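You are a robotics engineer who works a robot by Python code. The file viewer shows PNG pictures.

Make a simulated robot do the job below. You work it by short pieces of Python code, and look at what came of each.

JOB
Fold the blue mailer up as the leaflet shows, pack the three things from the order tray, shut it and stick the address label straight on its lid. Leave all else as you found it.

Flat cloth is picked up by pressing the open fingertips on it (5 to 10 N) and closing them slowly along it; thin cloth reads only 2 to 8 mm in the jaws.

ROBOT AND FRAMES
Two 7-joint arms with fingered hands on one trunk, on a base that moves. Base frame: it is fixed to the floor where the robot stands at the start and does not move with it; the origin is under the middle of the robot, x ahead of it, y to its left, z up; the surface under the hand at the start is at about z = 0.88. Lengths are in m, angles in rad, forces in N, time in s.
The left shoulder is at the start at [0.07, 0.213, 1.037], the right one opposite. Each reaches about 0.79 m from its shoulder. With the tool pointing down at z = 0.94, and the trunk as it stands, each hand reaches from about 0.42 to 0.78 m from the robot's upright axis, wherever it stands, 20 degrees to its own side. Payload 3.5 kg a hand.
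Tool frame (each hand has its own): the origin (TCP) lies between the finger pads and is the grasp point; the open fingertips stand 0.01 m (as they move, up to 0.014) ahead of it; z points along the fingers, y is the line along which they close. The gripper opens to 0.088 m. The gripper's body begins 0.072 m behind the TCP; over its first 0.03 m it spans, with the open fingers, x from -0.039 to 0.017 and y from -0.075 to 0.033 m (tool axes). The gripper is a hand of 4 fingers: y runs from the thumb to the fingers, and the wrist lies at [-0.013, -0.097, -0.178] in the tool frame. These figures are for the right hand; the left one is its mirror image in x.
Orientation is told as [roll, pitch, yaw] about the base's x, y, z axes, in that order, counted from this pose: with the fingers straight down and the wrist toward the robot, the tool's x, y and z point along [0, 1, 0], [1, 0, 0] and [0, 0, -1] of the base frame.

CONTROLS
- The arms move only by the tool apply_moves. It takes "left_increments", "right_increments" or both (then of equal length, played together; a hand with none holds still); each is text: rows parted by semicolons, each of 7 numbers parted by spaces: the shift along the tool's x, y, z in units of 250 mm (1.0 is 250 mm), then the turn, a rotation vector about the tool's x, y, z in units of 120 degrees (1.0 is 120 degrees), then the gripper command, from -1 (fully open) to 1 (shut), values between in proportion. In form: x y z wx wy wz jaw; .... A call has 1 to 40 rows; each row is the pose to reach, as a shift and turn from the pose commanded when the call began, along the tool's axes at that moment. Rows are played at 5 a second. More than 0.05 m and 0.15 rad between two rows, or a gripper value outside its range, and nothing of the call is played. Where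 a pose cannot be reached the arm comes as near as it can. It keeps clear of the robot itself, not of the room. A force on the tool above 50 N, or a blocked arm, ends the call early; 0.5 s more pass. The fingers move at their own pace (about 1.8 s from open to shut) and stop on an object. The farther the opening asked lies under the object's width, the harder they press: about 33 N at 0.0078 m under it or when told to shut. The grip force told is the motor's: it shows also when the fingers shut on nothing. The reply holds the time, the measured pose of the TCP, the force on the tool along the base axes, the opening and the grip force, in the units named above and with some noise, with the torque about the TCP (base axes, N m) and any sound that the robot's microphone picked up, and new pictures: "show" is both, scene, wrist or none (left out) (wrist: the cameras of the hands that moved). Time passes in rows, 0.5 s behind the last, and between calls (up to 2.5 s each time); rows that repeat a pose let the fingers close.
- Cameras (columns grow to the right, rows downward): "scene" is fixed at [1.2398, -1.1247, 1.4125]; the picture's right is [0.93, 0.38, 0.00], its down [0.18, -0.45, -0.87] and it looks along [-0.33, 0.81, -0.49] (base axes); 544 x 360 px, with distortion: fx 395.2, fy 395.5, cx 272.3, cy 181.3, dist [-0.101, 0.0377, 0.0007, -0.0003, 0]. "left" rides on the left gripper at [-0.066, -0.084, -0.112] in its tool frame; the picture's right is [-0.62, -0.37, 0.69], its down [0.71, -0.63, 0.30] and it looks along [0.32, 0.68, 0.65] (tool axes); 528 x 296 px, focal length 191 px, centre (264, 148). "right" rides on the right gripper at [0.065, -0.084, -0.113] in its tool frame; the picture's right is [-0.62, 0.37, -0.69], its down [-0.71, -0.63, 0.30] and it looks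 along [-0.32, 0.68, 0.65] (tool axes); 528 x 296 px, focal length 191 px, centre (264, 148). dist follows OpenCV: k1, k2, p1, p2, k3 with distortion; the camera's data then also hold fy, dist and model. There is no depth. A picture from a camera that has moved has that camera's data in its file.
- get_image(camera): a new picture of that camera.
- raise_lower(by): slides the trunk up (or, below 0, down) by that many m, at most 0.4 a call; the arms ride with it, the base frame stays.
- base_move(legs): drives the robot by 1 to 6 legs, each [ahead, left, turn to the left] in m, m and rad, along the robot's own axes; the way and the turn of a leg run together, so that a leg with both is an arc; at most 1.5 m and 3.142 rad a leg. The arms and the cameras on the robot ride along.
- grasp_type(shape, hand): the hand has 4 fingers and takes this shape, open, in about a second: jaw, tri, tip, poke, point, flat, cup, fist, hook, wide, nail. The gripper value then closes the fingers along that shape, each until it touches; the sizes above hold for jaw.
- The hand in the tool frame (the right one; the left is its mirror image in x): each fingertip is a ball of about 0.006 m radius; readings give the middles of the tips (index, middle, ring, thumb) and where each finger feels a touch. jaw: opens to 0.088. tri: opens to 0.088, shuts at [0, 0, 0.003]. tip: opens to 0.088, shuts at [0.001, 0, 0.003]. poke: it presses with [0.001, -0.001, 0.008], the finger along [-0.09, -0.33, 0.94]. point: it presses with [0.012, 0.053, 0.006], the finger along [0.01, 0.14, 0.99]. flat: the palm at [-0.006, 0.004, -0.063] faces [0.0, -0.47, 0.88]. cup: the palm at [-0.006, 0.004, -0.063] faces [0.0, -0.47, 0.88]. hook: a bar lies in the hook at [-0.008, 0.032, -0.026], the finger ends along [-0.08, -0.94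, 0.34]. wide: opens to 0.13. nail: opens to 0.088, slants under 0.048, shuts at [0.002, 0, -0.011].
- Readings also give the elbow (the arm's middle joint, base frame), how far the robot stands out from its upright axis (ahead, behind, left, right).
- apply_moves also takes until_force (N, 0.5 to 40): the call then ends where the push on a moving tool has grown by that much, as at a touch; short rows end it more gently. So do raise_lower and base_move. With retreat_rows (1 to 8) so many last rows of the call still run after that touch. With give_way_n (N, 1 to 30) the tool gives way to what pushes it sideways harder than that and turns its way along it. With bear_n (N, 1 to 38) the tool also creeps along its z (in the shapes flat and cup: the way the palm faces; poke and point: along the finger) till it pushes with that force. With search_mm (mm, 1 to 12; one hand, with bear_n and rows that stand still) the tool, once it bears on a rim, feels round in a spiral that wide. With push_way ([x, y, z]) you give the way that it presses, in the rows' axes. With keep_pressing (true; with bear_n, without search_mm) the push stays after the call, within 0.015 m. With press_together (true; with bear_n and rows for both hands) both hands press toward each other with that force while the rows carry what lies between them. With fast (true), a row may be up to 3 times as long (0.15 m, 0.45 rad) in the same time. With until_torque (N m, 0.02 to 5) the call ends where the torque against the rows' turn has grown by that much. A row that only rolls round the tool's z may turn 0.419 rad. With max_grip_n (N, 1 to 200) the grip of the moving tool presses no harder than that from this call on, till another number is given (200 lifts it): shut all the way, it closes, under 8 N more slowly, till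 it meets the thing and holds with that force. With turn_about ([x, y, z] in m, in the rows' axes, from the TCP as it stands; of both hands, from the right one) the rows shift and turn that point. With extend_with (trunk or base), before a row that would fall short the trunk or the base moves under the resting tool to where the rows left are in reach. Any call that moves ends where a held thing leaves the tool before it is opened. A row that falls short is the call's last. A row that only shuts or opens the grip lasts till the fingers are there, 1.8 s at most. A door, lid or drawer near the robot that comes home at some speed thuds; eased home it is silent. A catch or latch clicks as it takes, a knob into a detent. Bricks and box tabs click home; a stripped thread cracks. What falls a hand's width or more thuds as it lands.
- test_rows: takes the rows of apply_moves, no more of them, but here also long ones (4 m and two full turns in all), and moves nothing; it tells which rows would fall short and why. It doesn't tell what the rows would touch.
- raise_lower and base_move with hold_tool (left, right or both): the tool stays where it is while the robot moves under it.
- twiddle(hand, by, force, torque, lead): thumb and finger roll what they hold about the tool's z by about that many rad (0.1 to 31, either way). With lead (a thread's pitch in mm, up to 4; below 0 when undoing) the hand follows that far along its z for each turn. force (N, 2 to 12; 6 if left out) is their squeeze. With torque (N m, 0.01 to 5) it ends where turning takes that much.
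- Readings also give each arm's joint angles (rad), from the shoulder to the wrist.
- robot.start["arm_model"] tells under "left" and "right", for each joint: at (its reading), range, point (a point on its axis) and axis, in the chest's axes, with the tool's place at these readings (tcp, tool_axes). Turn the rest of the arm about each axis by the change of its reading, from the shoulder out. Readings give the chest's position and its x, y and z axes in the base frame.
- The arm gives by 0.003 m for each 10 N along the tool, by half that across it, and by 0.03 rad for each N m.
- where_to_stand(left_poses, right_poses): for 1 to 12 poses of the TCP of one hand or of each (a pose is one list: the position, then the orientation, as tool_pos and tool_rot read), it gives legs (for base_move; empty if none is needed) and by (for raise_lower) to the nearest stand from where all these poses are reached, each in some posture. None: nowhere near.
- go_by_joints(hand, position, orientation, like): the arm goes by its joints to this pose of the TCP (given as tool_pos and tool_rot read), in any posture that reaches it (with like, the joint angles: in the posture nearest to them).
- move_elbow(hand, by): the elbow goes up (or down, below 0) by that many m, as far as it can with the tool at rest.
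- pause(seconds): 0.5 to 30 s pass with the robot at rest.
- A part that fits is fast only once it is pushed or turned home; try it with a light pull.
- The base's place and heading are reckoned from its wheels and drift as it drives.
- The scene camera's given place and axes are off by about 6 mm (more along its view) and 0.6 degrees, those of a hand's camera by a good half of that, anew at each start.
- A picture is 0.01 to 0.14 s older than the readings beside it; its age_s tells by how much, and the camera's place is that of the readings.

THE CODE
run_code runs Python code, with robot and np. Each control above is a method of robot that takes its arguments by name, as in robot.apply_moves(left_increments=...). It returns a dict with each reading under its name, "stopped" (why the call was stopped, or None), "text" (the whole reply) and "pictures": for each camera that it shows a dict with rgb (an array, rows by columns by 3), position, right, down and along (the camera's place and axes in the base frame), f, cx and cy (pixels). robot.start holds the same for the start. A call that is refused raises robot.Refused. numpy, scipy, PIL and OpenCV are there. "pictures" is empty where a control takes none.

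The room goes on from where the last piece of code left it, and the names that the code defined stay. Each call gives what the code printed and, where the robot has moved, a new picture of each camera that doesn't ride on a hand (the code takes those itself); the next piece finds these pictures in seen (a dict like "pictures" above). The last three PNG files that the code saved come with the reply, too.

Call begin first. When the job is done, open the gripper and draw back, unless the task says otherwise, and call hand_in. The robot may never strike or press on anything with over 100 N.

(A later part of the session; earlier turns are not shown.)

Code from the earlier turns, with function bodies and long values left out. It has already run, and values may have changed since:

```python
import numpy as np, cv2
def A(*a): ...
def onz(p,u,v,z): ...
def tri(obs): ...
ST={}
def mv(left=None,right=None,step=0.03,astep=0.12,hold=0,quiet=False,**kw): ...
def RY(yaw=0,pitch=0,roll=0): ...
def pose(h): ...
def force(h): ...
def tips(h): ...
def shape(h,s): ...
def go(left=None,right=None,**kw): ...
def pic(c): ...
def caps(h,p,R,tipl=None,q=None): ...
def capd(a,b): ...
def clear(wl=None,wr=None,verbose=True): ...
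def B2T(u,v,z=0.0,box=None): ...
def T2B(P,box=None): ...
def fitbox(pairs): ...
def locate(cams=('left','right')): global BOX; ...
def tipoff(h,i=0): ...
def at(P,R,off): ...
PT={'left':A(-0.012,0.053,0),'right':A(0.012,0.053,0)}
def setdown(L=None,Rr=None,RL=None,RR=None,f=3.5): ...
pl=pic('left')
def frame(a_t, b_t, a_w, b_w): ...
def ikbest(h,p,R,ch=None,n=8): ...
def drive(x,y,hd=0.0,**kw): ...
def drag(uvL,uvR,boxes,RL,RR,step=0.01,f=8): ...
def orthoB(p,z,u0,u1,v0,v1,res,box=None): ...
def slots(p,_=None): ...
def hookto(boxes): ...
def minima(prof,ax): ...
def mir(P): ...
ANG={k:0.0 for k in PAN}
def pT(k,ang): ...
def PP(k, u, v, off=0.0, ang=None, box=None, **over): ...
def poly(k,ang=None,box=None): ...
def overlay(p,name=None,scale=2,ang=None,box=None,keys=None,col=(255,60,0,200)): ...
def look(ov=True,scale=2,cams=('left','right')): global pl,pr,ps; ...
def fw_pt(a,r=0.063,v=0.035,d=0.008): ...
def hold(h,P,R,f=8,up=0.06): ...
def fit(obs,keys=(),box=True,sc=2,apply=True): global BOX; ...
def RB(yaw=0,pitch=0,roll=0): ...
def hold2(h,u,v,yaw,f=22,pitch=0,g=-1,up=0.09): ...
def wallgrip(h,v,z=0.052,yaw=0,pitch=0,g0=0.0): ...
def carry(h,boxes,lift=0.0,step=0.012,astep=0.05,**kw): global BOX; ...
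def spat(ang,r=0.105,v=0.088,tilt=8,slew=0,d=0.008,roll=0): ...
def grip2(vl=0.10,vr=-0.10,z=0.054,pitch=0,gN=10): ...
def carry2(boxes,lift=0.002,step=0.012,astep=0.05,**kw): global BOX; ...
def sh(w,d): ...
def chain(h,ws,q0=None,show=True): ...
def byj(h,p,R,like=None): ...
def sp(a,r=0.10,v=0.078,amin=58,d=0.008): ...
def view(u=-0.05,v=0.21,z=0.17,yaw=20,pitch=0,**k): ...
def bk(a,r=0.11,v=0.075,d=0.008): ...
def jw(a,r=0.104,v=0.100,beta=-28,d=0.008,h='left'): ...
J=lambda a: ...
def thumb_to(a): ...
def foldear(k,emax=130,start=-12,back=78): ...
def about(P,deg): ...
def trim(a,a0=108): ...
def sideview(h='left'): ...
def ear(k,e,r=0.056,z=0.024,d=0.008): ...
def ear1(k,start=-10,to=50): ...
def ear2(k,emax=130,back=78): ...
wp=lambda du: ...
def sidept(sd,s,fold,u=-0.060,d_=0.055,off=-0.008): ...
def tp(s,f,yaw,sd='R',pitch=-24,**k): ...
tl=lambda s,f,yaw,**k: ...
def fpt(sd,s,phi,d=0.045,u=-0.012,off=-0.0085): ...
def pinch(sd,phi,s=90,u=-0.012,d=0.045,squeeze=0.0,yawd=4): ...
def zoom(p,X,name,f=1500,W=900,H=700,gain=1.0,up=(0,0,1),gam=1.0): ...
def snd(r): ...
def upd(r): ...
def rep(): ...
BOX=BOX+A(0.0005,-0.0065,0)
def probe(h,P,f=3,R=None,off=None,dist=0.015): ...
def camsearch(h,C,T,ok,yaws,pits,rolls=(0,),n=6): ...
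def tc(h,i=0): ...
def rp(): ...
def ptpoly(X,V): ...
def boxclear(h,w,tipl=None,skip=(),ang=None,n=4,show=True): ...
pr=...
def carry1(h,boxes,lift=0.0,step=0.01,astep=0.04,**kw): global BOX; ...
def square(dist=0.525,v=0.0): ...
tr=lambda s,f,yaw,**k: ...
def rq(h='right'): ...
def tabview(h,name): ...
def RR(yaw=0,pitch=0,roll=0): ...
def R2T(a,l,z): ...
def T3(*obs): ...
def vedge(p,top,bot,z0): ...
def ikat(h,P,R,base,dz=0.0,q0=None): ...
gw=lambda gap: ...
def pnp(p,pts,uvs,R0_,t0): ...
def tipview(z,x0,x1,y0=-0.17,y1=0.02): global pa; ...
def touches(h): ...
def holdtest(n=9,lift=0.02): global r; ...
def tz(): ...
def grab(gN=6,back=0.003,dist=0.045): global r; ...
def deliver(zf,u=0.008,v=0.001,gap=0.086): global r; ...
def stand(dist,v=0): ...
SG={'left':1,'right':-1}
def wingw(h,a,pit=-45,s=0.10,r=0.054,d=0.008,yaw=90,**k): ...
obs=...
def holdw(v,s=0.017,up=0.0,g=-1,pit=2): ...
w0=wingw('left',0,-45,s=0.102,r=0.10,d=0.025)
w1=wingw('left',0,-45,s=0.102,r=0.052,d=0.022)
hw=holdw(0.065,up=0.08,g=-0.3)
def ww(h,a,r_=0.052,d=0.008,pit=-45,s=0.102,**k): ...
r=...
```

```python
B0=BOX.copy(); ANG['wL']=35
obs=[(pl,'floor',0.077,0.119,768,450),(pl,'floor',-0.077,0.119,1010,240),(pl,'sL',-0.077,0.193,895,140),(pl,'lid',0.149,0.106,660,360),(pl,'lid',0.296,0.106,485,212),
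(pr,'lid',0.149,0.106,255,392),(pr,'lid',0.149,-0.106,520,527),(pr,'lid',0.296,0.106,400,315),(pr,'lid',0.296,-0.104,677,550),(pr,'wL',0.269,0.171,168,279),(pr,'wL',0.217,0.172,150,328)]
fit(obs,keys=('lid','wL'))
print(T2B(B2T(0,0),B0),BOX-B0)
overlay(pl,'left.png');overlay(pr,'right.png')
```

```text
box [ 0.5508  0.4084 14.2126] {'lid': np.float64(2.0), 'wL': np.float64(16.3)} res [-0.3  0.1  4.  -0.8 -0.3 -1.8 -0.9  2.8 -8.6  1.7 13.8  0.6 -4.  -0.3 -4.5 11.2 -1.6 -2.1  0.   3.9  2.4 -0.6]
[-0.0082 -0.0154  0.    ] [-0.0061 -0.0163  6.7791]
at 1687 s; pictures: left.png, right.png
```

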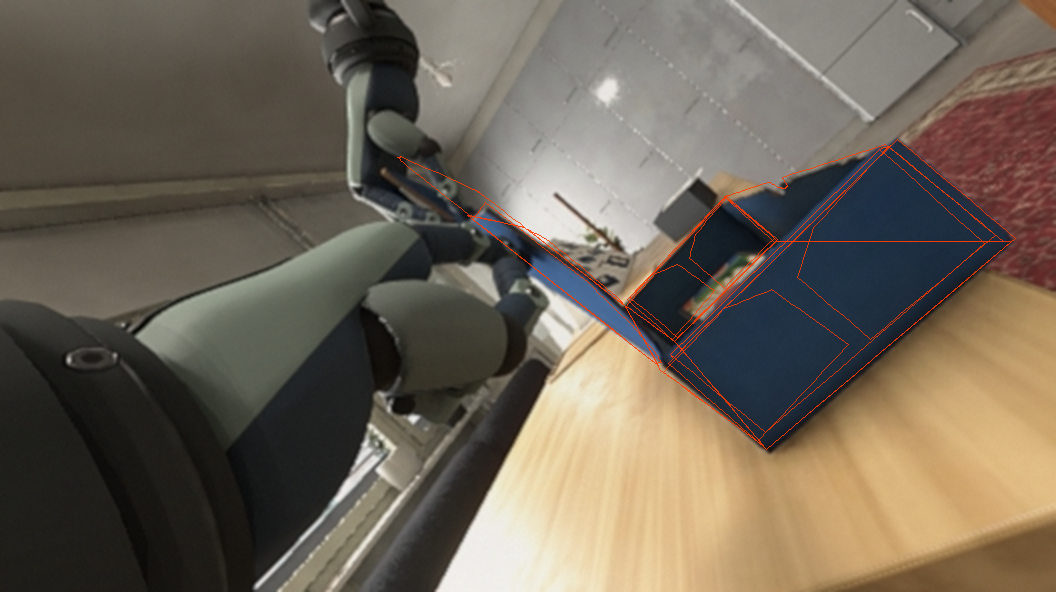

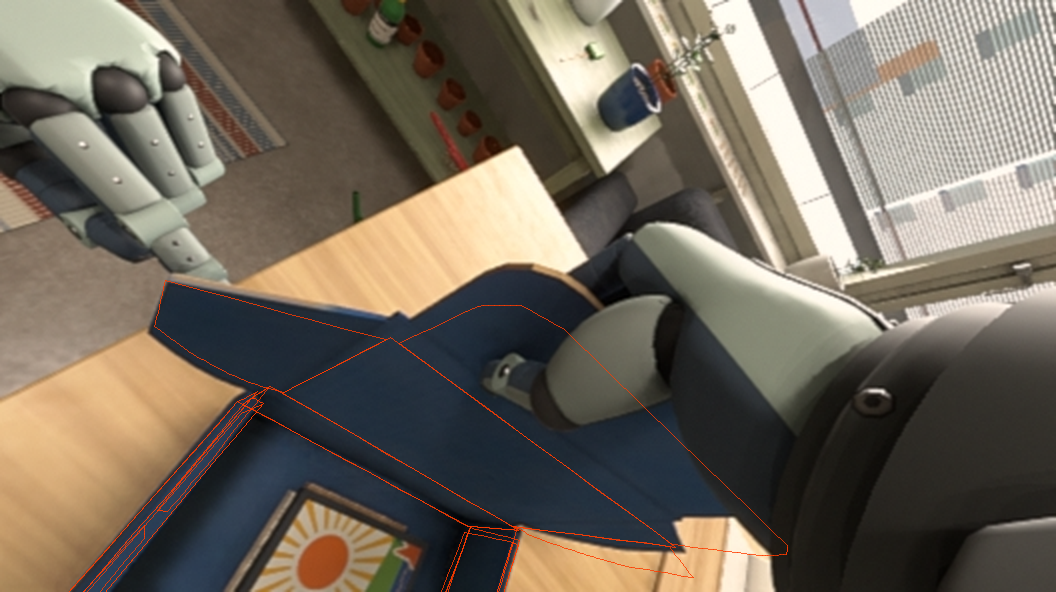

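```python
def tri2(a,b,pa_=None,pb_=None):
    x=tri([(pa_ or pl,a[0]/2,a[1]/2),(pb_ or pr,b[0]/2,b[1]/2)])
    return x
x=tri2((485,212),(400,315)); print(x)
for nm,a,b in [('top',(485,212),(400,315)),('hinge',(660,360),(255,392)),('hingeR',(625,303),(520,527))]:
    x=tri2(a,b); x=x[0] if isinstance(x,tuple) else x
    print(nm,T2B(x,B0))
print(T2B(PP('lid',0.296,0.106,box=B0),B0),T2B(PP('lid',0.149,0.106,box=B0),B0))
print(T2B(tips('left')[0],B0),T2B(A(*touches('left')[0]),B0) if touches('left') and touches('left')[0] else None)
r=upd(robot.pause(seconds=1.5)) or r
print(ST['left_mean force'],ST['right_mean force'],ST['right_moment'])
```

```text
(array([0.6134, 0.5332, 1.0971]), [array([-7.2,  3.4]), array([-6.2, 11.4])])
top [0.07   0.1002 0.2161]
hinge [0.0544 0.1112 0.0776]
hingeR [ 0.0885 -0.1208  0.0726]
[0.0909 0.106  0.2195] [0.0833 0.106  0.0727]
[0.0562 0.1502 0.1707] [0.0511 0.1445 0.1705]
[2.33, 0.32, 0.11] [-2.51, -0.25, 0.09] [0.04, -0.02, 0.19]
at 1688 s; pictures: scene
```

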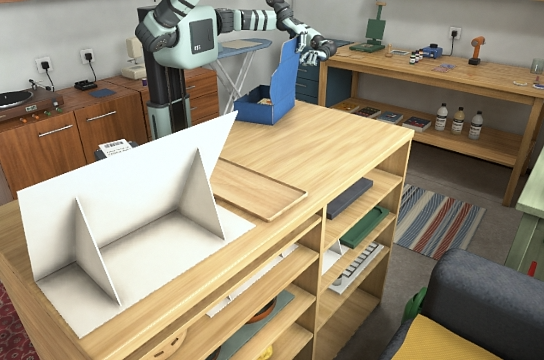

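```python
def arcw(h,a,c,r_=0.048,z=0.172,d=0.008,pit=-45,box=None):
    sg=SG[h]; a=np.radians(a)
    u=c[0]-r_*np.sin(a)+d*np.cos(a); v=c[1]+r_*np.cos(a)+d*np.sin(a)
    bx=BOX if box is None else box
    R=RY(bx[2]-sg*90,pit,0)
    return (B2T(u,sg*v,z,bx)-R@PT[h],R,-1)
def mf(h): return np.array(ST[h+'_contact_force'])
c=(0.071,0.104)
for a in (40,55,70):
    r=mv(left=[arcw('left',a,c,box=B0)],step=0.005,quiet=True,hold=2)
    t=touches('left')
    print(a,r['stopped'],force('left').round(1),force('right').round(1),np.round(ST['right_moment'],2),T2B(A(*t[0]),B0) if t and t[0] else None)
look()
```

```text
40 None [2.8 2.8 1.1] [-2.7 -1.2  0.3] [0.01 0.01 0.27] [0.0426 0.1405 0.1701]
55 None [ 2.   1.9 -0.1] [-2.7 -2.  -0.5] [0.05 0.04 0.24] [0.0318 0.134  0.1672]
70 None [ 1.7  2.  -0.5] [-0.7 -1.3 -0.7] [0.09 0.04 0.26] [0.0223 0.124  0.1669]
at 1693 s; pictures: scene, left.png, right.png
```

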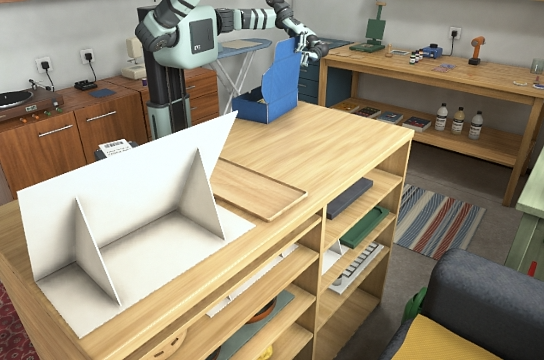

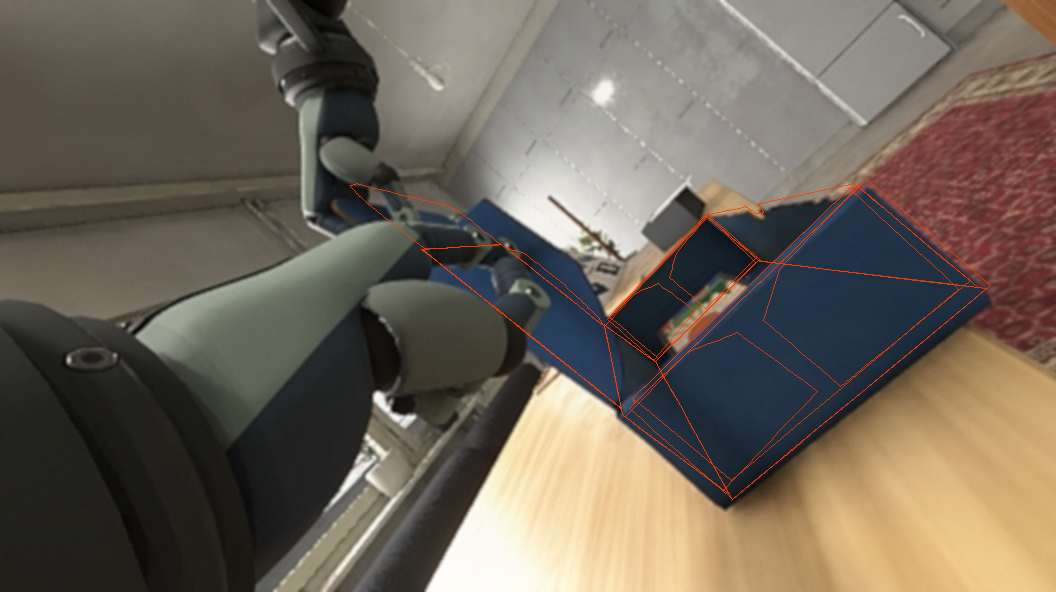

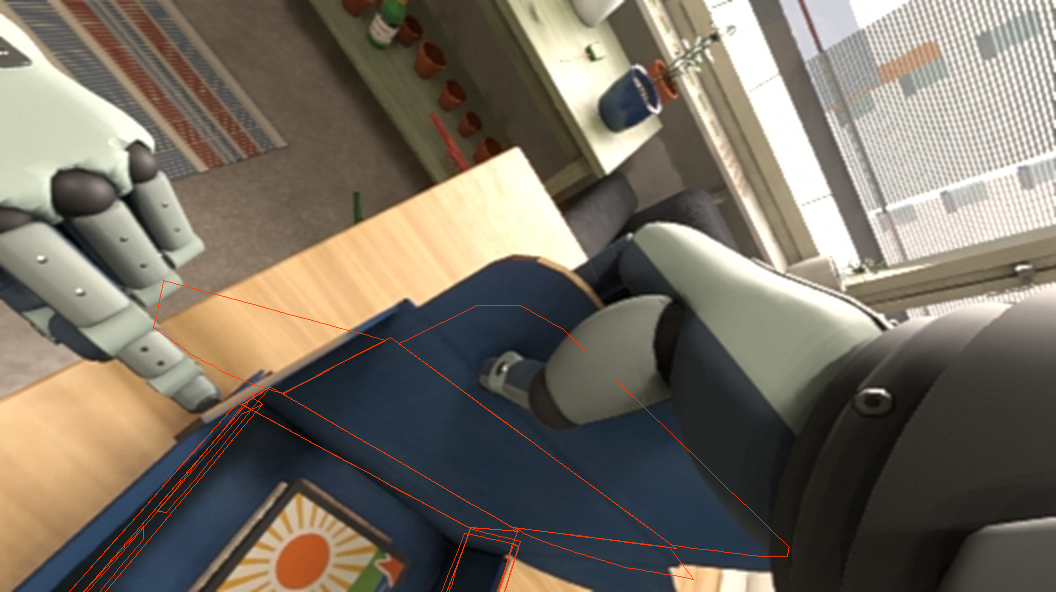

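```python
c=(0.082,0.107)
for a in (80,92,104):
    r=mv(left=[arcw('left',a,c,r_=0.047,box=B0)],step=0.005,quiet=True,hold=2)
    t=touches('left')
    print(a,r['stopped'],force('left').round(1),force('right').round(1),np.round(ST['right_moment'],2),T2B(A(*t[0]),B0) if t and t[0] else None)
look(ov=False)
```

```text
80 None [-0.   2.1 -0.1] [ 0.3 -1.5 -0.1] [0.06 0.01 0.15] [0.0328 0.1177 0.1674]
92 None [0.  1.9 0.3] [-0.  -1.9 -0.1] [ 0.03 -0.06  0.09] [0.0391 0.1073 0.1673]
104 None [-0.9  1.4 -0.3] [ 0.3 -2.6  0.1] [ 0.05 -0.02  0.12] [0.037  0.0987 0.1686]
at 1697 s; pictures: scene, left.png, right.png
```

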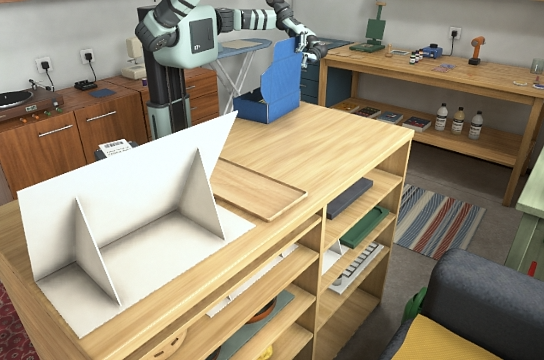

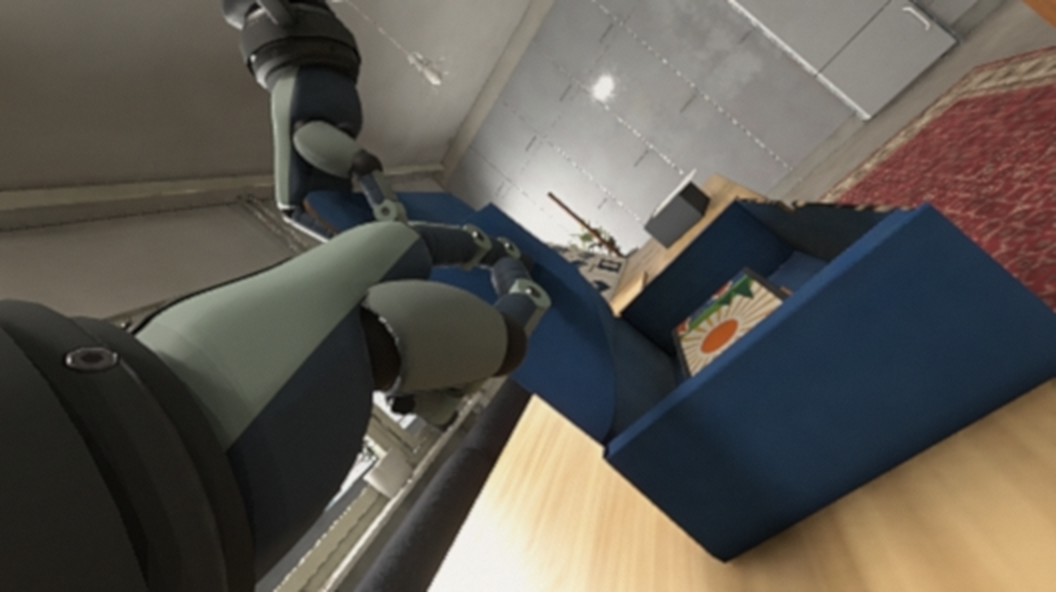

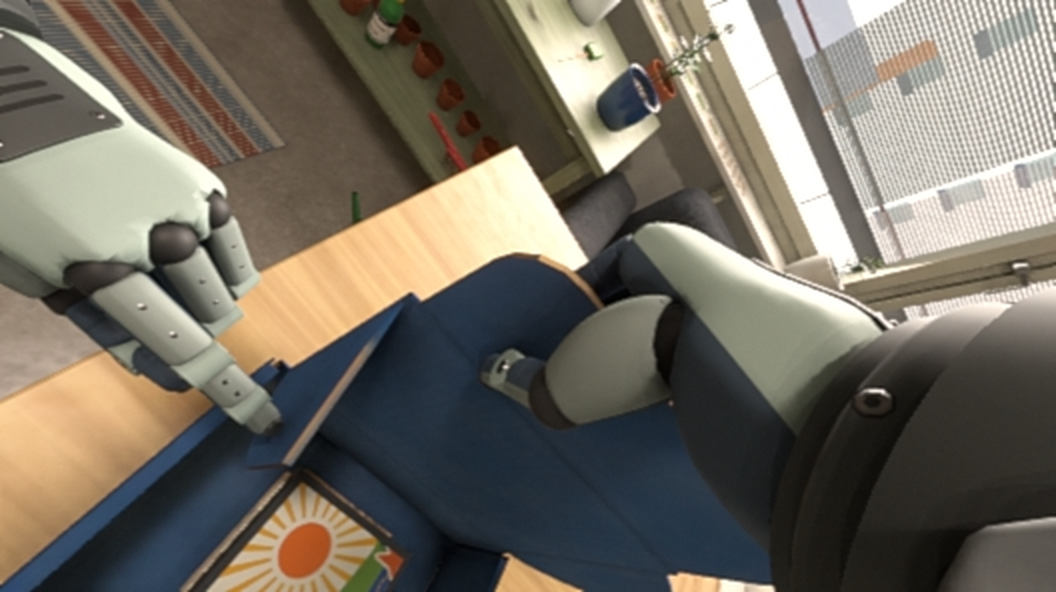

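```python
print(T2B(onz(pr,283/2,467/2,0.881+0.194),B0),T2B(onz(pr,412/2,295/2,0.881+0.217),B0))
mv(left=[arcw('left',80,c,r_=0.047,box=B0),arcw('left',60,c,r_=0.047,d=0.02,box=B0)],step=0.006,quiet=True)
p,R=pose('left')
go(left=[(B2T(0.04,0.21,0.175,B0)-R@PT['left'],R,-1)],hold=3)
look(ov=False)
```

```text
[0.0214 0.0936 0.194 ] [0.0907 0.1048 0.217 ]
t=1700.9 stop=None
  left p=[0.5761 0.6797 1.0144] rpy=[ -0.1 -44.9 -82.5] F=[-0.6 -0.2 -0.5] gap=0.0806 g=0.0
  | right_touch: [[0.0043, -0.0012, 0.0027], [-0.009, -0.0001, 0.002], [-0.0215, -0.002, -0.0016], [-0.0002, -0.0037, 0.0006]]
at 1701 s; pictures: scene, left.png, right.png
```

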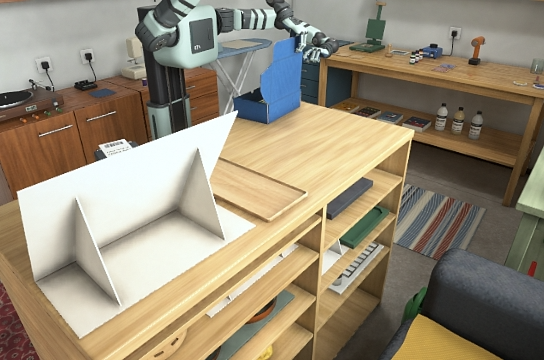

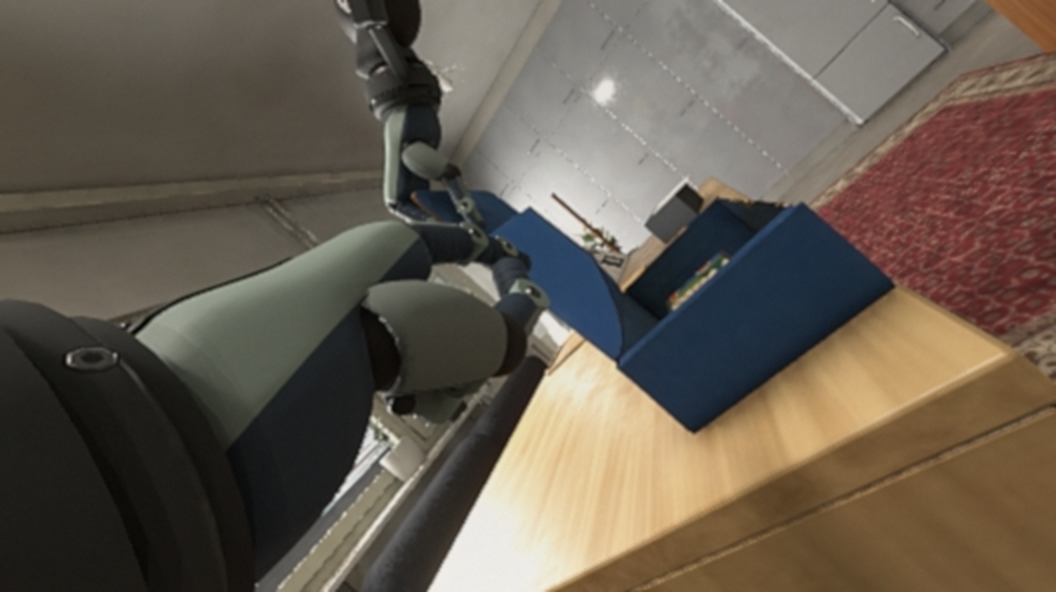

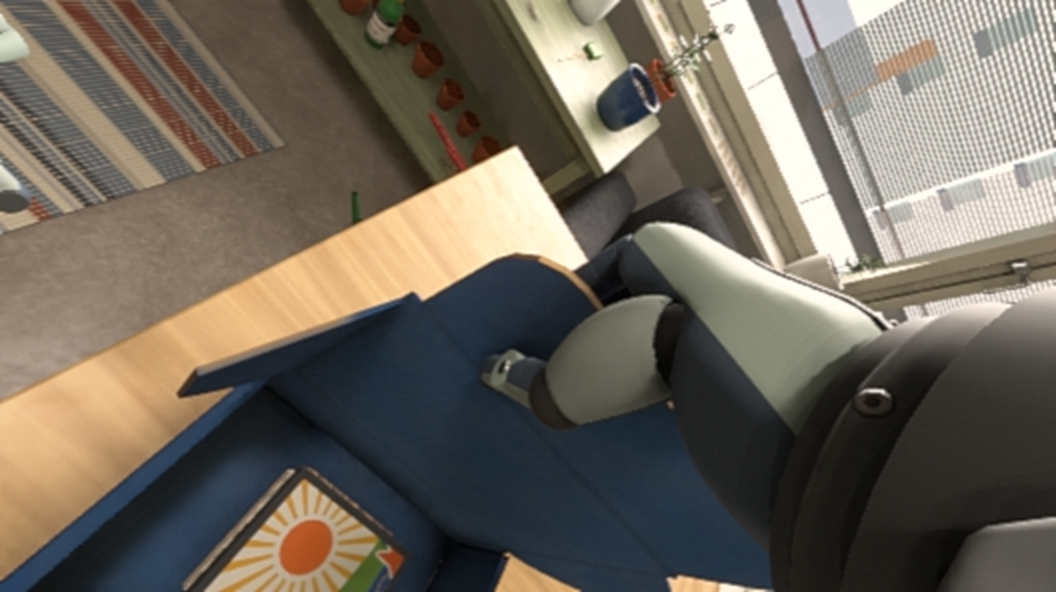

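```python
p,R=pose('right')
mv(right=[(p,R,0.6),(p,R,-0.2)],hold=3,quiet=True)
BOX[:]=B0
go(right=[(p+A(0,0,0.085),R,-0.2)],quiet=True)
wl=(B2T(-0.02,0.27,0.25),RB(-40,-10,0),-1); wr=(B2T(-0.02,-0.25,0.25),RB(40,-10,0),-1)
go(right=[(B2T(0.0,-0.15,0.33),RB(15,-5,0),-0.6),wr],left=[(B2T(0.0,0.29,0.2),RB(-65,-25,0),-1),wl],hold=2)
ANG['wL']=56
look()
```

```text
t=1709.3 stop=None
  left p=[0.501  0.6904 1.1301] rpy=[  0.1  -9.9 -32.7] F=[-0.5  0.3 -0.2] gap=0.0806 g=0.0
  right p=[0.5684 0.1742 1.1303] rpy=[  0.2 -10.4  47.4] F=[-0.9 -0.2  0. ] gap=0.0813 g=0.0
at 1710 s; pictures: scene, left.png, right.png
```

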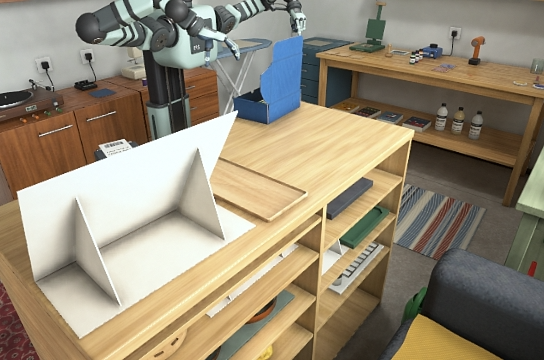

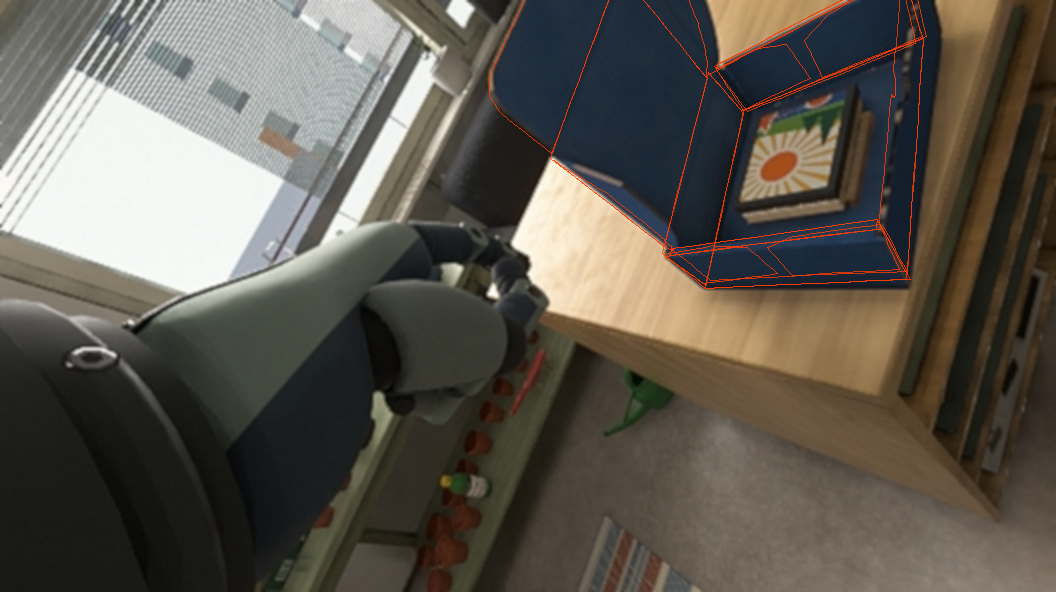

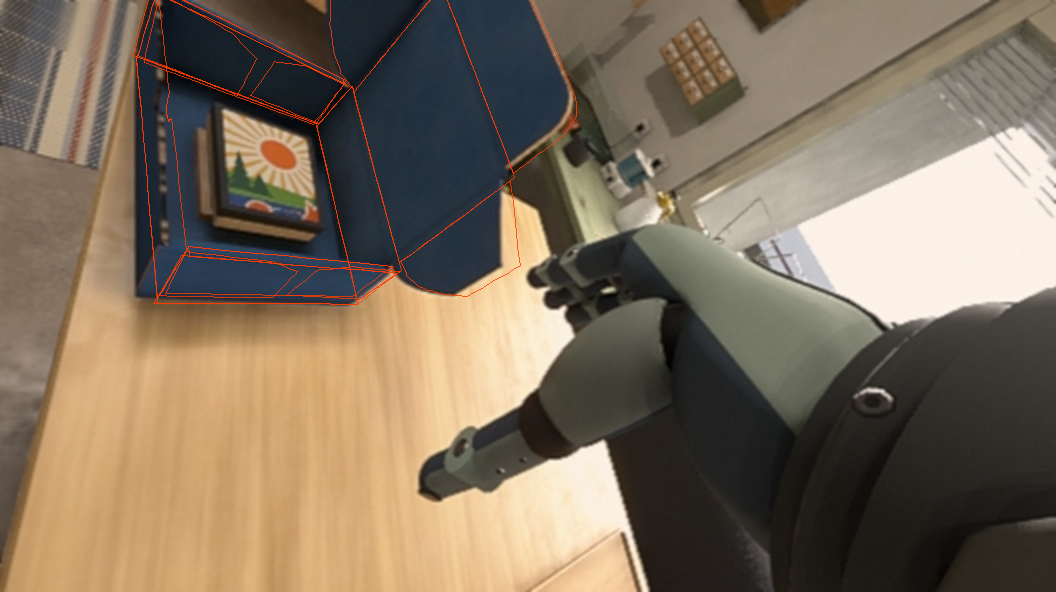

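```python
obs=[(pl,'floor',0.077,0.119,705,289),(pl,'floor',-0.077,0.119,908,287),(pl,'lid',0.296,0.106,555,157),(pl,'wL',0.269,0.171,622,184),(pl,'B',0.149,-0.114,718,66),
(pr,'floor',-0.077,-0.119,137,296),(pr,'floor',0.077,-0.119,343,302),(pr,'lid',0.294,-0.106,503,183),(pr,'wR',0.217,-0.172,455,295),(pr,'wR',0.269,-0.171,502,265),(pr,'B',0.149,0.114,352,88)]
fit(obs,keys=('lid','wL'))
overlay(pl,'left.png');overlay(pr,'right.png')
print(B2T(-0.077,0.119),B2T(-0.077,-0.119))
shape('left','jaw'); shape('right','point')
print(ST['right_fingertips'])
```

```text
box [0.5518 0.4273 4.8357] {'lid': np.float64(3.0), 'wL': np.float64(66.5)} res [-0.3 -0.   0.4  0.9 -1.2 -0.5  0.6  0.3 -0.3  1.1 -1.8 -0.1  2.9  1.6  0.1 -3.8  0.5  0.8  0.4  0.8  0.3 -0.3]
[0.4651 0.5394 0.881 ] [0.4851 0.3022 0.881 ]
[[0.0119, 0.056, -0.0019], [-0.0083, -0.0065, -0.0465], [-0.0212, -0.0088, -0.0475], [0.0156, 0.028, -0.0215]]
at 1714 s; pictures: scene, left.png, right.png
```

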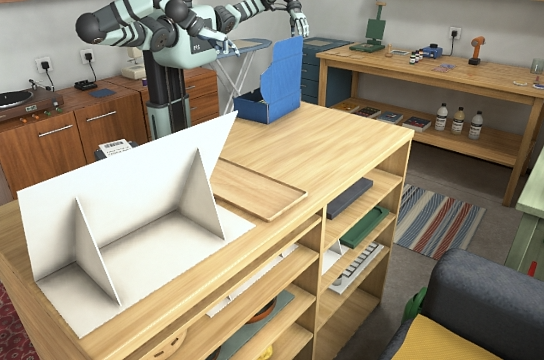

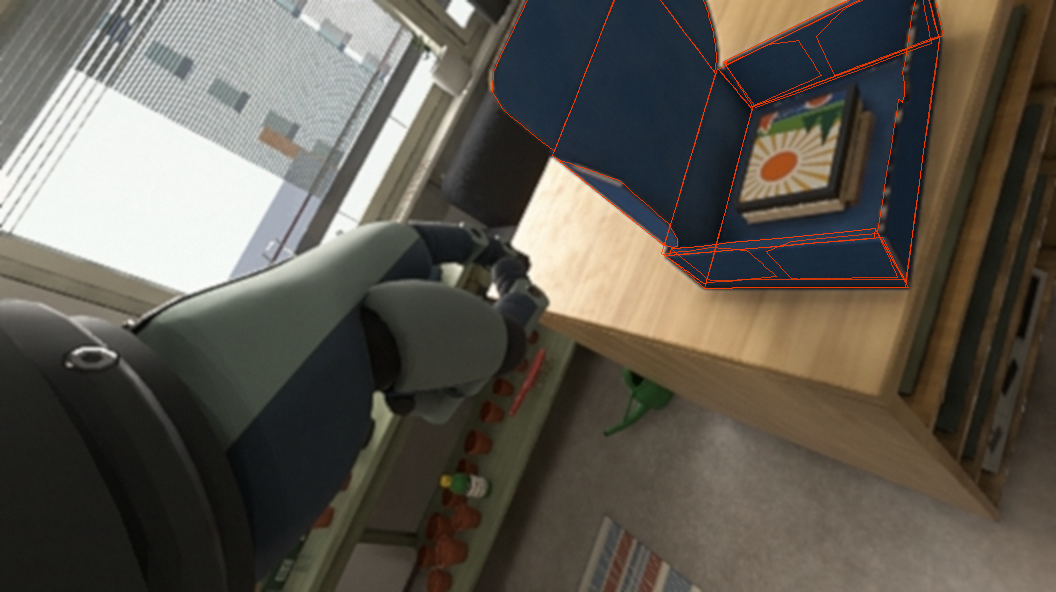

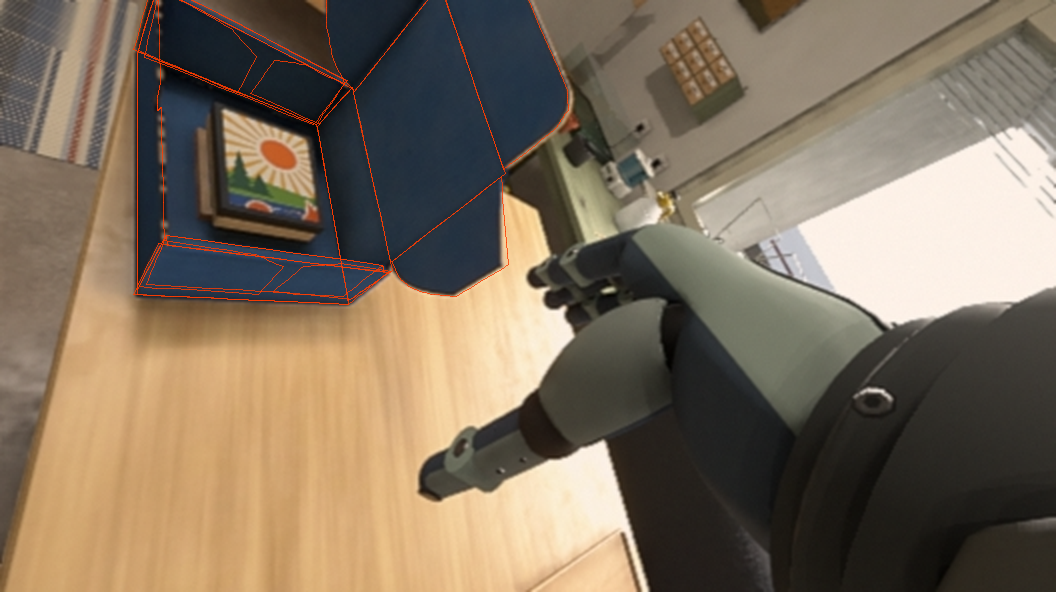

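```python
B0=BOX.copy()
c=(0.087,0.106)
w0=arcw('right',0,c,r_=0.10,d=0.025); w1=arcw('right',0,c,r_=0.05,d=0.022)
hw=holdw(-0.068,up=0.08,g=-0.3)
clear(holdw(-0.068),w1); clear(holdw(-0.068),arcw('right',104,c,r_=0.05))
boxclear('right',w1); boxclear('left',holdw(-0.068))
go(left=[(B2T(0.0,0.16,0.34),RB(-15,-5,0),-0.6),hw],right=[(B2T(0.04,-0.29,0.22),RB(65,-25,0),-1),w0],hold=1)
go(left=[holdw(-0.068,g=-0.3)],until_force=4,hold=1)
look()
```

```text
left ik err 0.0000 q [ 2.26 -0.15  1.24  1.27  1.24 -0.18 -0.18] lowest 0.271 th1
right ik err 0.0000 q [ 1.44  0.88  1.44  1.06  0.17 -1.31 -1.96] lowest 0.121 th1
hand-hand [(np.float64(0.094), 'f0b', 'f0b'), (np.float64(0.102), 'f0b', 'f0a'), (np.float64(0.105), 'f1b', 'f0b')]
left ik err 0.0000 q [ 2.26 -0.15  1.24  1.27  1.24 -0.18 -0.18] lowest 0.271 th1
right ik err 0.0000 q [ 1.56  1.06  1.2   1.59 -0.11 -0.98 -1.8 ] lowest 0.121 th1
hand-hand [(np.float64(0.059), 'th2', 'f0b'), (np.float64(0.06), 'th2', 'f0a'), (np.float64(0.08), 'th2', 'f1a')]
right ik 0.000 [(0.015, 'f0b', 'wR'), (0.018, 'th2', 'wR'), (0.021, 'f0a', 'wR'), (0.039, 'f1a', 'wR')]
left ik 0.000 [(0.013, 'palm1', 'tk'), (0.013, 'palm2', 'tk'), (0.021, 'th1', 'tk'), (0.024, 'f0a', 'tk')]
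t=1720.6 stop=None
  left p=[0.6474 0.3661 1.2007] rpy=[0.1 1.7 4.7] F=[-0.   0.4 -0.2] gap=0.0579 g=0.1
  right p=[0.6955 0.1949 1.0086] rpy=[  0.1 -44.7  95. ] F=[-0.3  0.   0.1] gap=0.0807 g=0.0
t=1724.4 stop=None
  left p=[0.6472 0.3695 1.1192] rpy=[-0.1  2.2  5.2] F=[ 0.1 -0.1 -0.2] gap=0.0579 g=0.1
at 1724 s; pictures: scene, left.png, right.png
```

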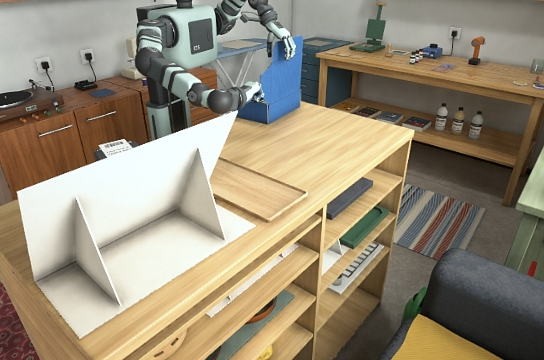

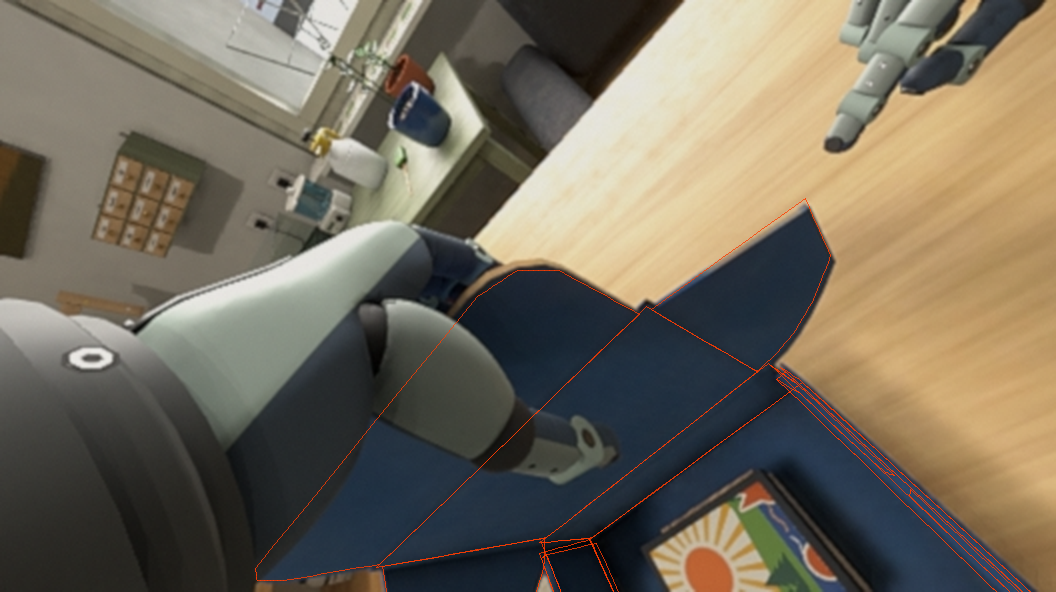

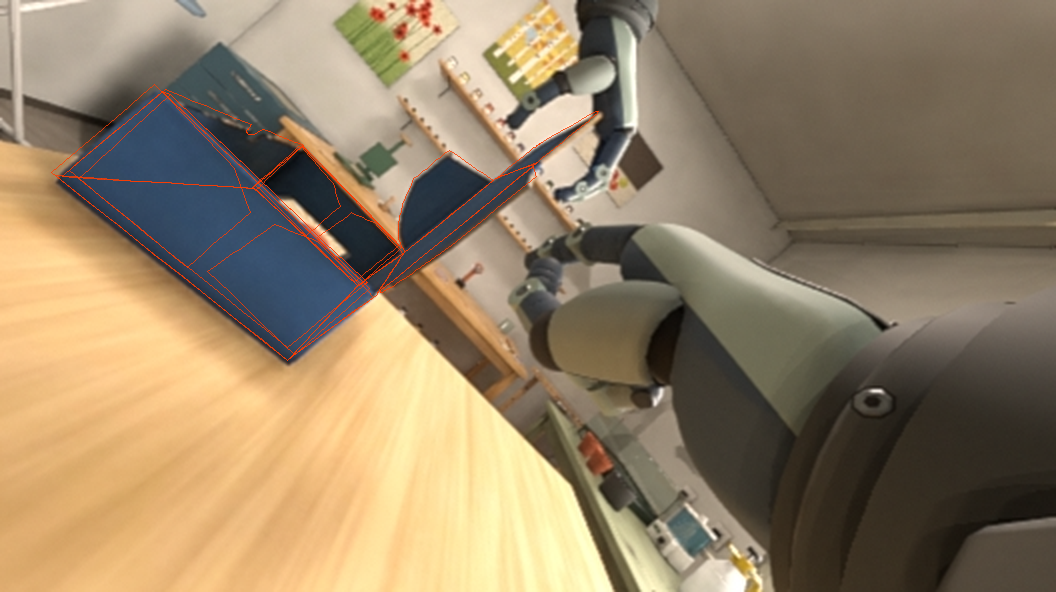

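```python
r=mv(left=[holdw(-0.068,g=0.6),holdw(-0.068,g=1)],max_grip_n=28,hold=4)
go(right=[w1],quiet=True)
for a in (0,20,40,55,70):
    r=mv(right=[arcw('right',a,c,r_=0.05)],step=0.005,quiet=True,hold=1)
    t=touches('right')
    print(a,r['stopped'],force('right').round(1),force('left').round(1),np.round(ST['left_moment'],2),T2B(A(*t[0]),B0) if t and t[0] else None)
look(ov=False)
```

```text
t=1727.3 stop=None
  left p=[0.6452 0.3668 1.115 ] rpy=[0.1 2.3 4.6] F=[ 1.  -0.4 -0.2] gap=0.0001 g=28.1
  | left_touch: [[-0.0063, -0.0021, 0.0032], [0.0083, -0.0026, 0.0024], [0.0228, -0.0027, 0.0015], [0.0001, -0.0048, 0.0029]]
0 None [-0.3 -0.3 -0.4] [0.5 0.9 0.1] [-0.02 -0.03 -0.1 ] None
20 None [ 1.4 -0.5 -0.4] [-1.1 -0.3 -0.4] [-0.03  0.   -0.07] [ 0.0749 -0.155   0.1694]
40 None [ 1.3 -1.8 -0.7] [-0.9  1.3 -0.1] [ 0.    0.03 -0.09] [ 0.0568 -0.1439  0.1679]
55 None [ 2.2 -2.6 -1.2] [-2.4  1.8 -0.5] [ 0.02  0.01 -0.14] [ 0.0484 -0.1378  0.1675]
70 None [ 2.6 -1.4 -0.2] [-2.3  2.1 -0.1] [ 0.03  0.03 -0.23] [ 0.0382 -0.1277  0.1667]
at 1736 s; pictures: scene, left.png, right.png
```

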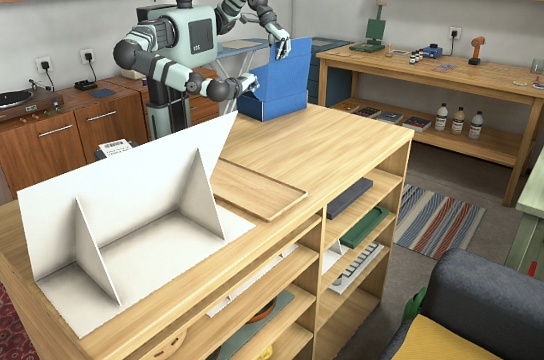

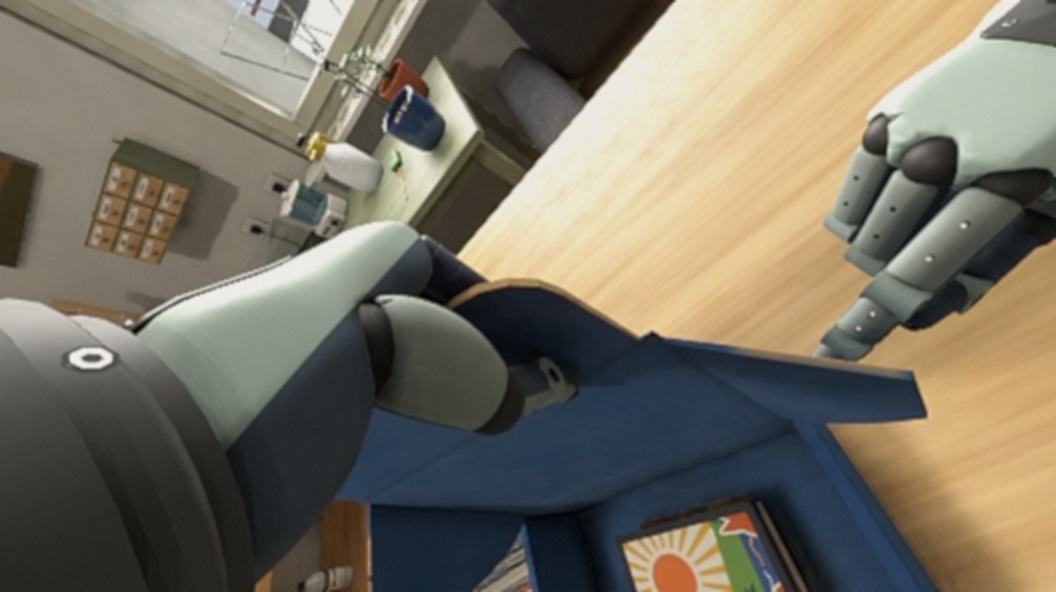

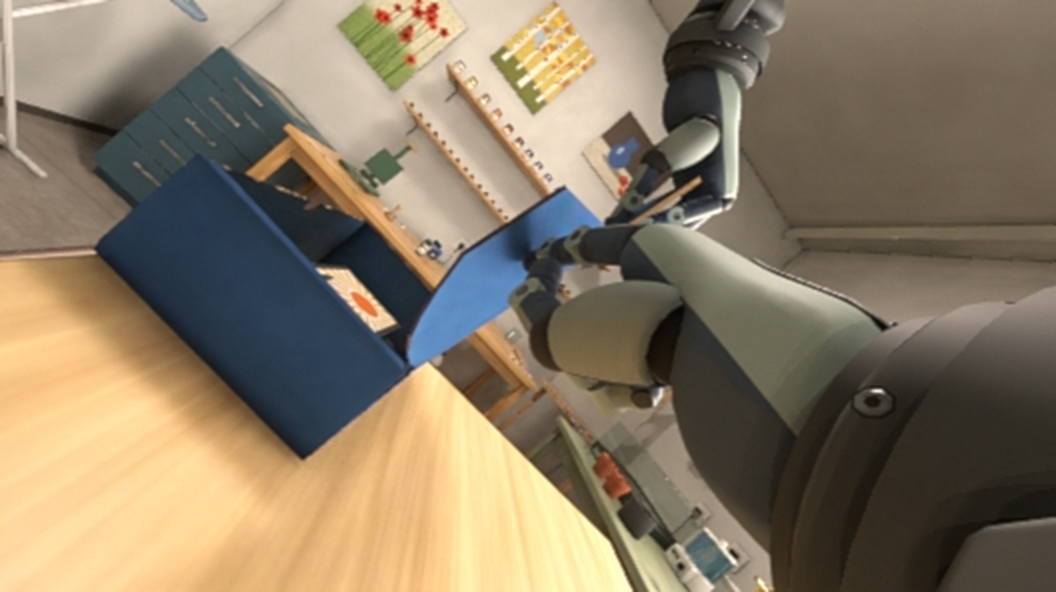

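```python
def oz(p,c_,r_,z): return T2B(onz(p,c_/2,r_/2,0.881+z),B0).round(4)
print('top',oz(pl,652,337,0.217),'hinge',oz(pl,812,423,0.074),'wtop',oz(pl,912,373,0.194),'wlow',oz(pl,927,415,0.141))
print('left top',oz(pl,370,503,0.217),'left hinge',oz(pl,525,517,0.074))
print('floor FR',oz(pr,97,250,0.001),'BR',oz(pr,303,458,0.001), onz(pr,97/2,125,0.882))
print(T2B(tri2((912,373),(565,187))[0],B0),tri2((912,373),(565,187))[1])
print(T2B(tri2((812,423),(410,368))[0],B0),tri2((812,423),(410,368))[1])
```

```text
top [ 0.0737 -0.1025  0.217 ] hinge [ 0.0399 -0.109   0.074 ] wtop [ 0.0224 -0.1472  0.194 ] wlow [ 0.0141 -0.1445  0.141 ]
left top [0.1225 0.0983 0.217 ] left hinge [0.1041 0.1118 0.074 ]
floor FR [-0.0958 -0.0719  0.001 ] BR [ 0.0494 -0.1096  0.001 ] [0.4624 0.3476 0.882 ]
[ 0.0233 -0.1473  0.1957] [array([-1.5, -1.6]), array([-0.9, -0.9])]
[ 0.0449 -0.1106  0.0776] [array([-3.2, -4.8]), array([-3.8, -3.4])]
at 1736 s; pictures: none, as the robot has not moved
```

```python
hp=holdw(-0.068,g=1)
def hl(dy,du=0): return (B2T(0.0893+du,-0.068,0.2366,B0),RY(B0[2]+dy,2,0),1)
def tipw(h,u,v,z=0.172,pit=-45,box=None):
    bx=BOX if box is None else box
    R=RY(bx[2]-SG[h]*90,pit,0); return (B2T(u,v,z,bx)-R@PT[h],R,-1)
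for (u,v,dy,du) in ((0.040,-0.125,4,0.004),(0.036,-0.113,8,0.008),(0.036,-0.100,8,0.008)):
    r=mv(left=[hl(dy,du)],right=[tipw('right',u,v,box=B0)],step=0.004,astep=0.03,quiet=True,hold=1)
    t=touches('right')
    print(r['stopped'],force('right').round(1),force('left').round(1),np.round(ST['left_moment'],2),T2B(A(*t[0]),B0) if t and t[0] else None)
look(ov=False)
```

```text
None [ 2.4 -2.4  0.4] [-2.2  1.6 -0.6] [ 0.04  0.03 -0.32] [ 0.0347 -0.119   0.1676]
None [ 0.7 -1.7 -0.1] [-0.3  2.4 -0.7] [ 0.    0.01 -0.24] [ 0.0392 -0.108   0.1669]
None [ 0.1 -1.9 -0.8] [-0.4  1.9  0.6] [-0.03  0.03 -0.22] [ 0.0407 -0.0957  0.1689]
at 1739 s; pictures: scene, left.png, right.png
```

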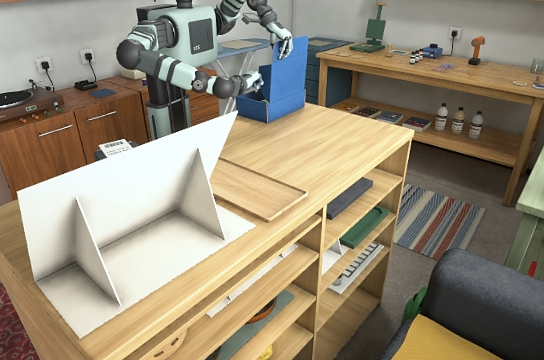

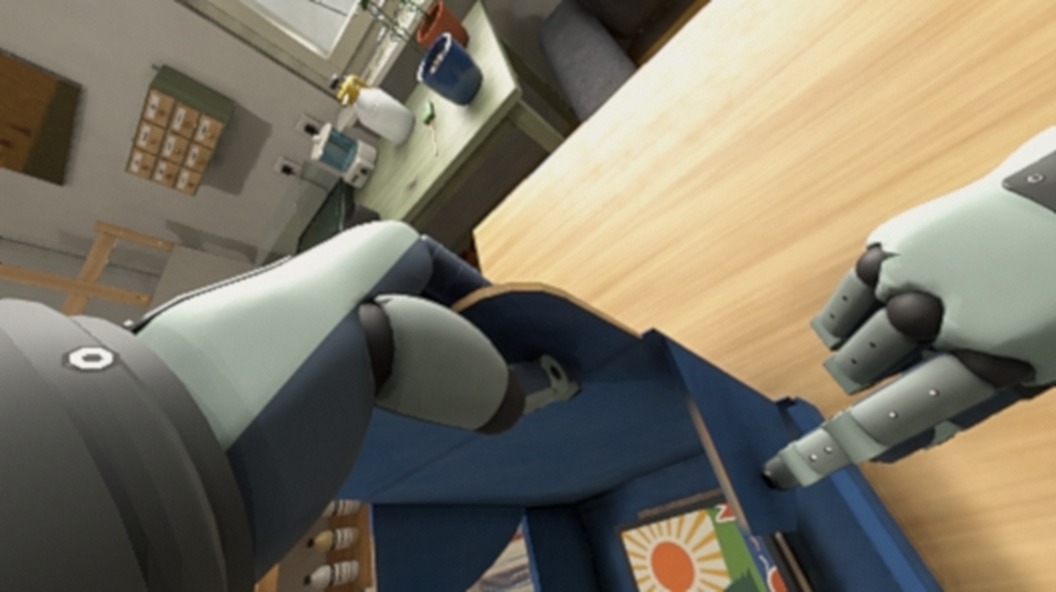

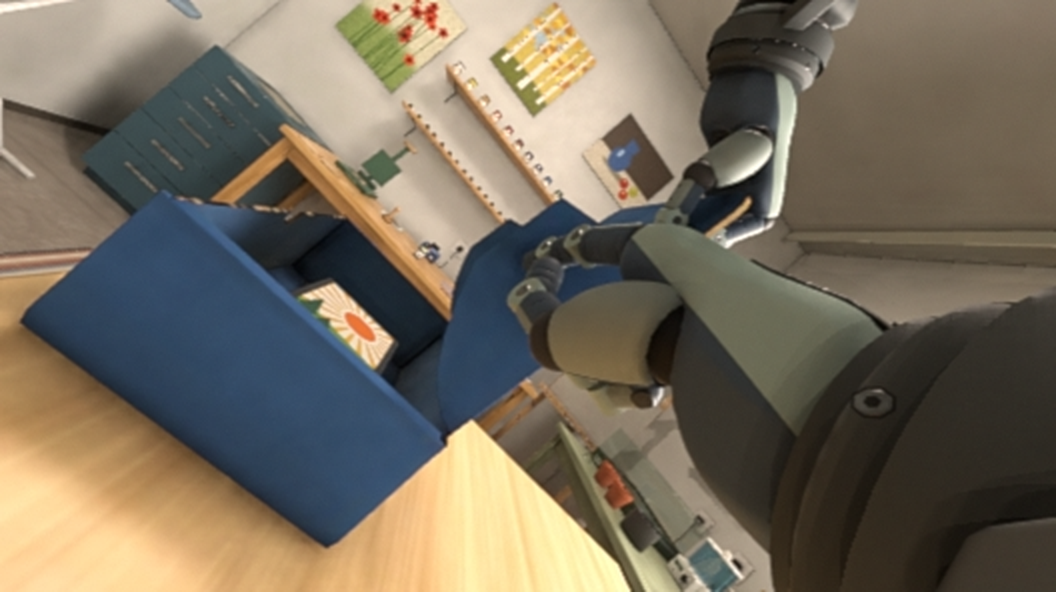

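```python
print('top',oz(pl,655,332,0.217),'hinge',oz(pl,790,402,0.074),'wtop',oz(pl,750,535,0.194),'wlow',oz(pl,795,530,0.141))
print('left top',oz(pl,372,505,0.217),'left hinge',oz(pl,526,510,0.074))
print('floor FR',oz(pr,22,320,0.001),'BR',oz(pr,327,547,0.001))
print(T2B(tri2((750,535),(561,200))[0],B0),tri2((750,535),(561,200))[1])
```

```text
top [ 0.0901 -0.1034  0.217 ] hinge [ 0.0715 -0.1109  0.074 ] wtop [ 0.0232 -0.0879  0.194 ] wlow [ 0.0182 -0.0882  0.141 ]
left top [0.1057 0.1092 0.217 ] left hinge [0.0917 0.1151 0.074 ]
floor FR [-0.0768 -0.1016  0.001 ] BR [ 0.0736 -0.115   0.001 ]
[ 0.0248 -0.0892  0.197 ] [array([-1. , -2.8]), array([-0.9, -1.3])]
at 1739 s; pictures: none, as the robot has not moved
```

```python
mv(right=[tipw('right',0.032,-0.125,box=B0),tipw('right',0.045,-0.16,box=B0)],step=0.006,quiet=True)
go(right=[tipw('right',0.04,-0.21,box=B0)],quiet=True)
mv(left=[hl(0,0.008)],astep=0.04,quiet=True)
p,R=pose('left')
mv(left=[(p,R,0.6),(p,R,-0.2)],hold=3,quiet=True)
go(left=[(p+A(0,0,0.085),R,-0.2)],quiet=True)
wl=(B2T(-0.02,0.27,0.25),RB(-40,-10,0),-1); wr=(B2T(-0.02,-0.26,0.25),RB(40,-10,0),-1)
go(left=[(B2T(0.0,0.17,0.34),RB(-15,-5,0),-0.6),wl],right=[(B2T(0.0,-0.29,0.2),RB(65,-25,0),-1),wr],hold=2)
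ANG['wR']=65
look()
```

```text
t=1753.6 stop=None
  left p=[0.5049 0.697  1.1294] rpy=[ -0.2  -9.9 -35.2] F=[-0.1 -0.3 -0.5] gap=0.0814 g=0.0
  right p=[0.5536 0.1671 1.1319] rpy=[ -0.3 -10.1  44.9] F=[ 0.   0.2 -0.1] gap=0.0806 g=0.0
at 1754 s; pictures: scene, left.png, right.png
```

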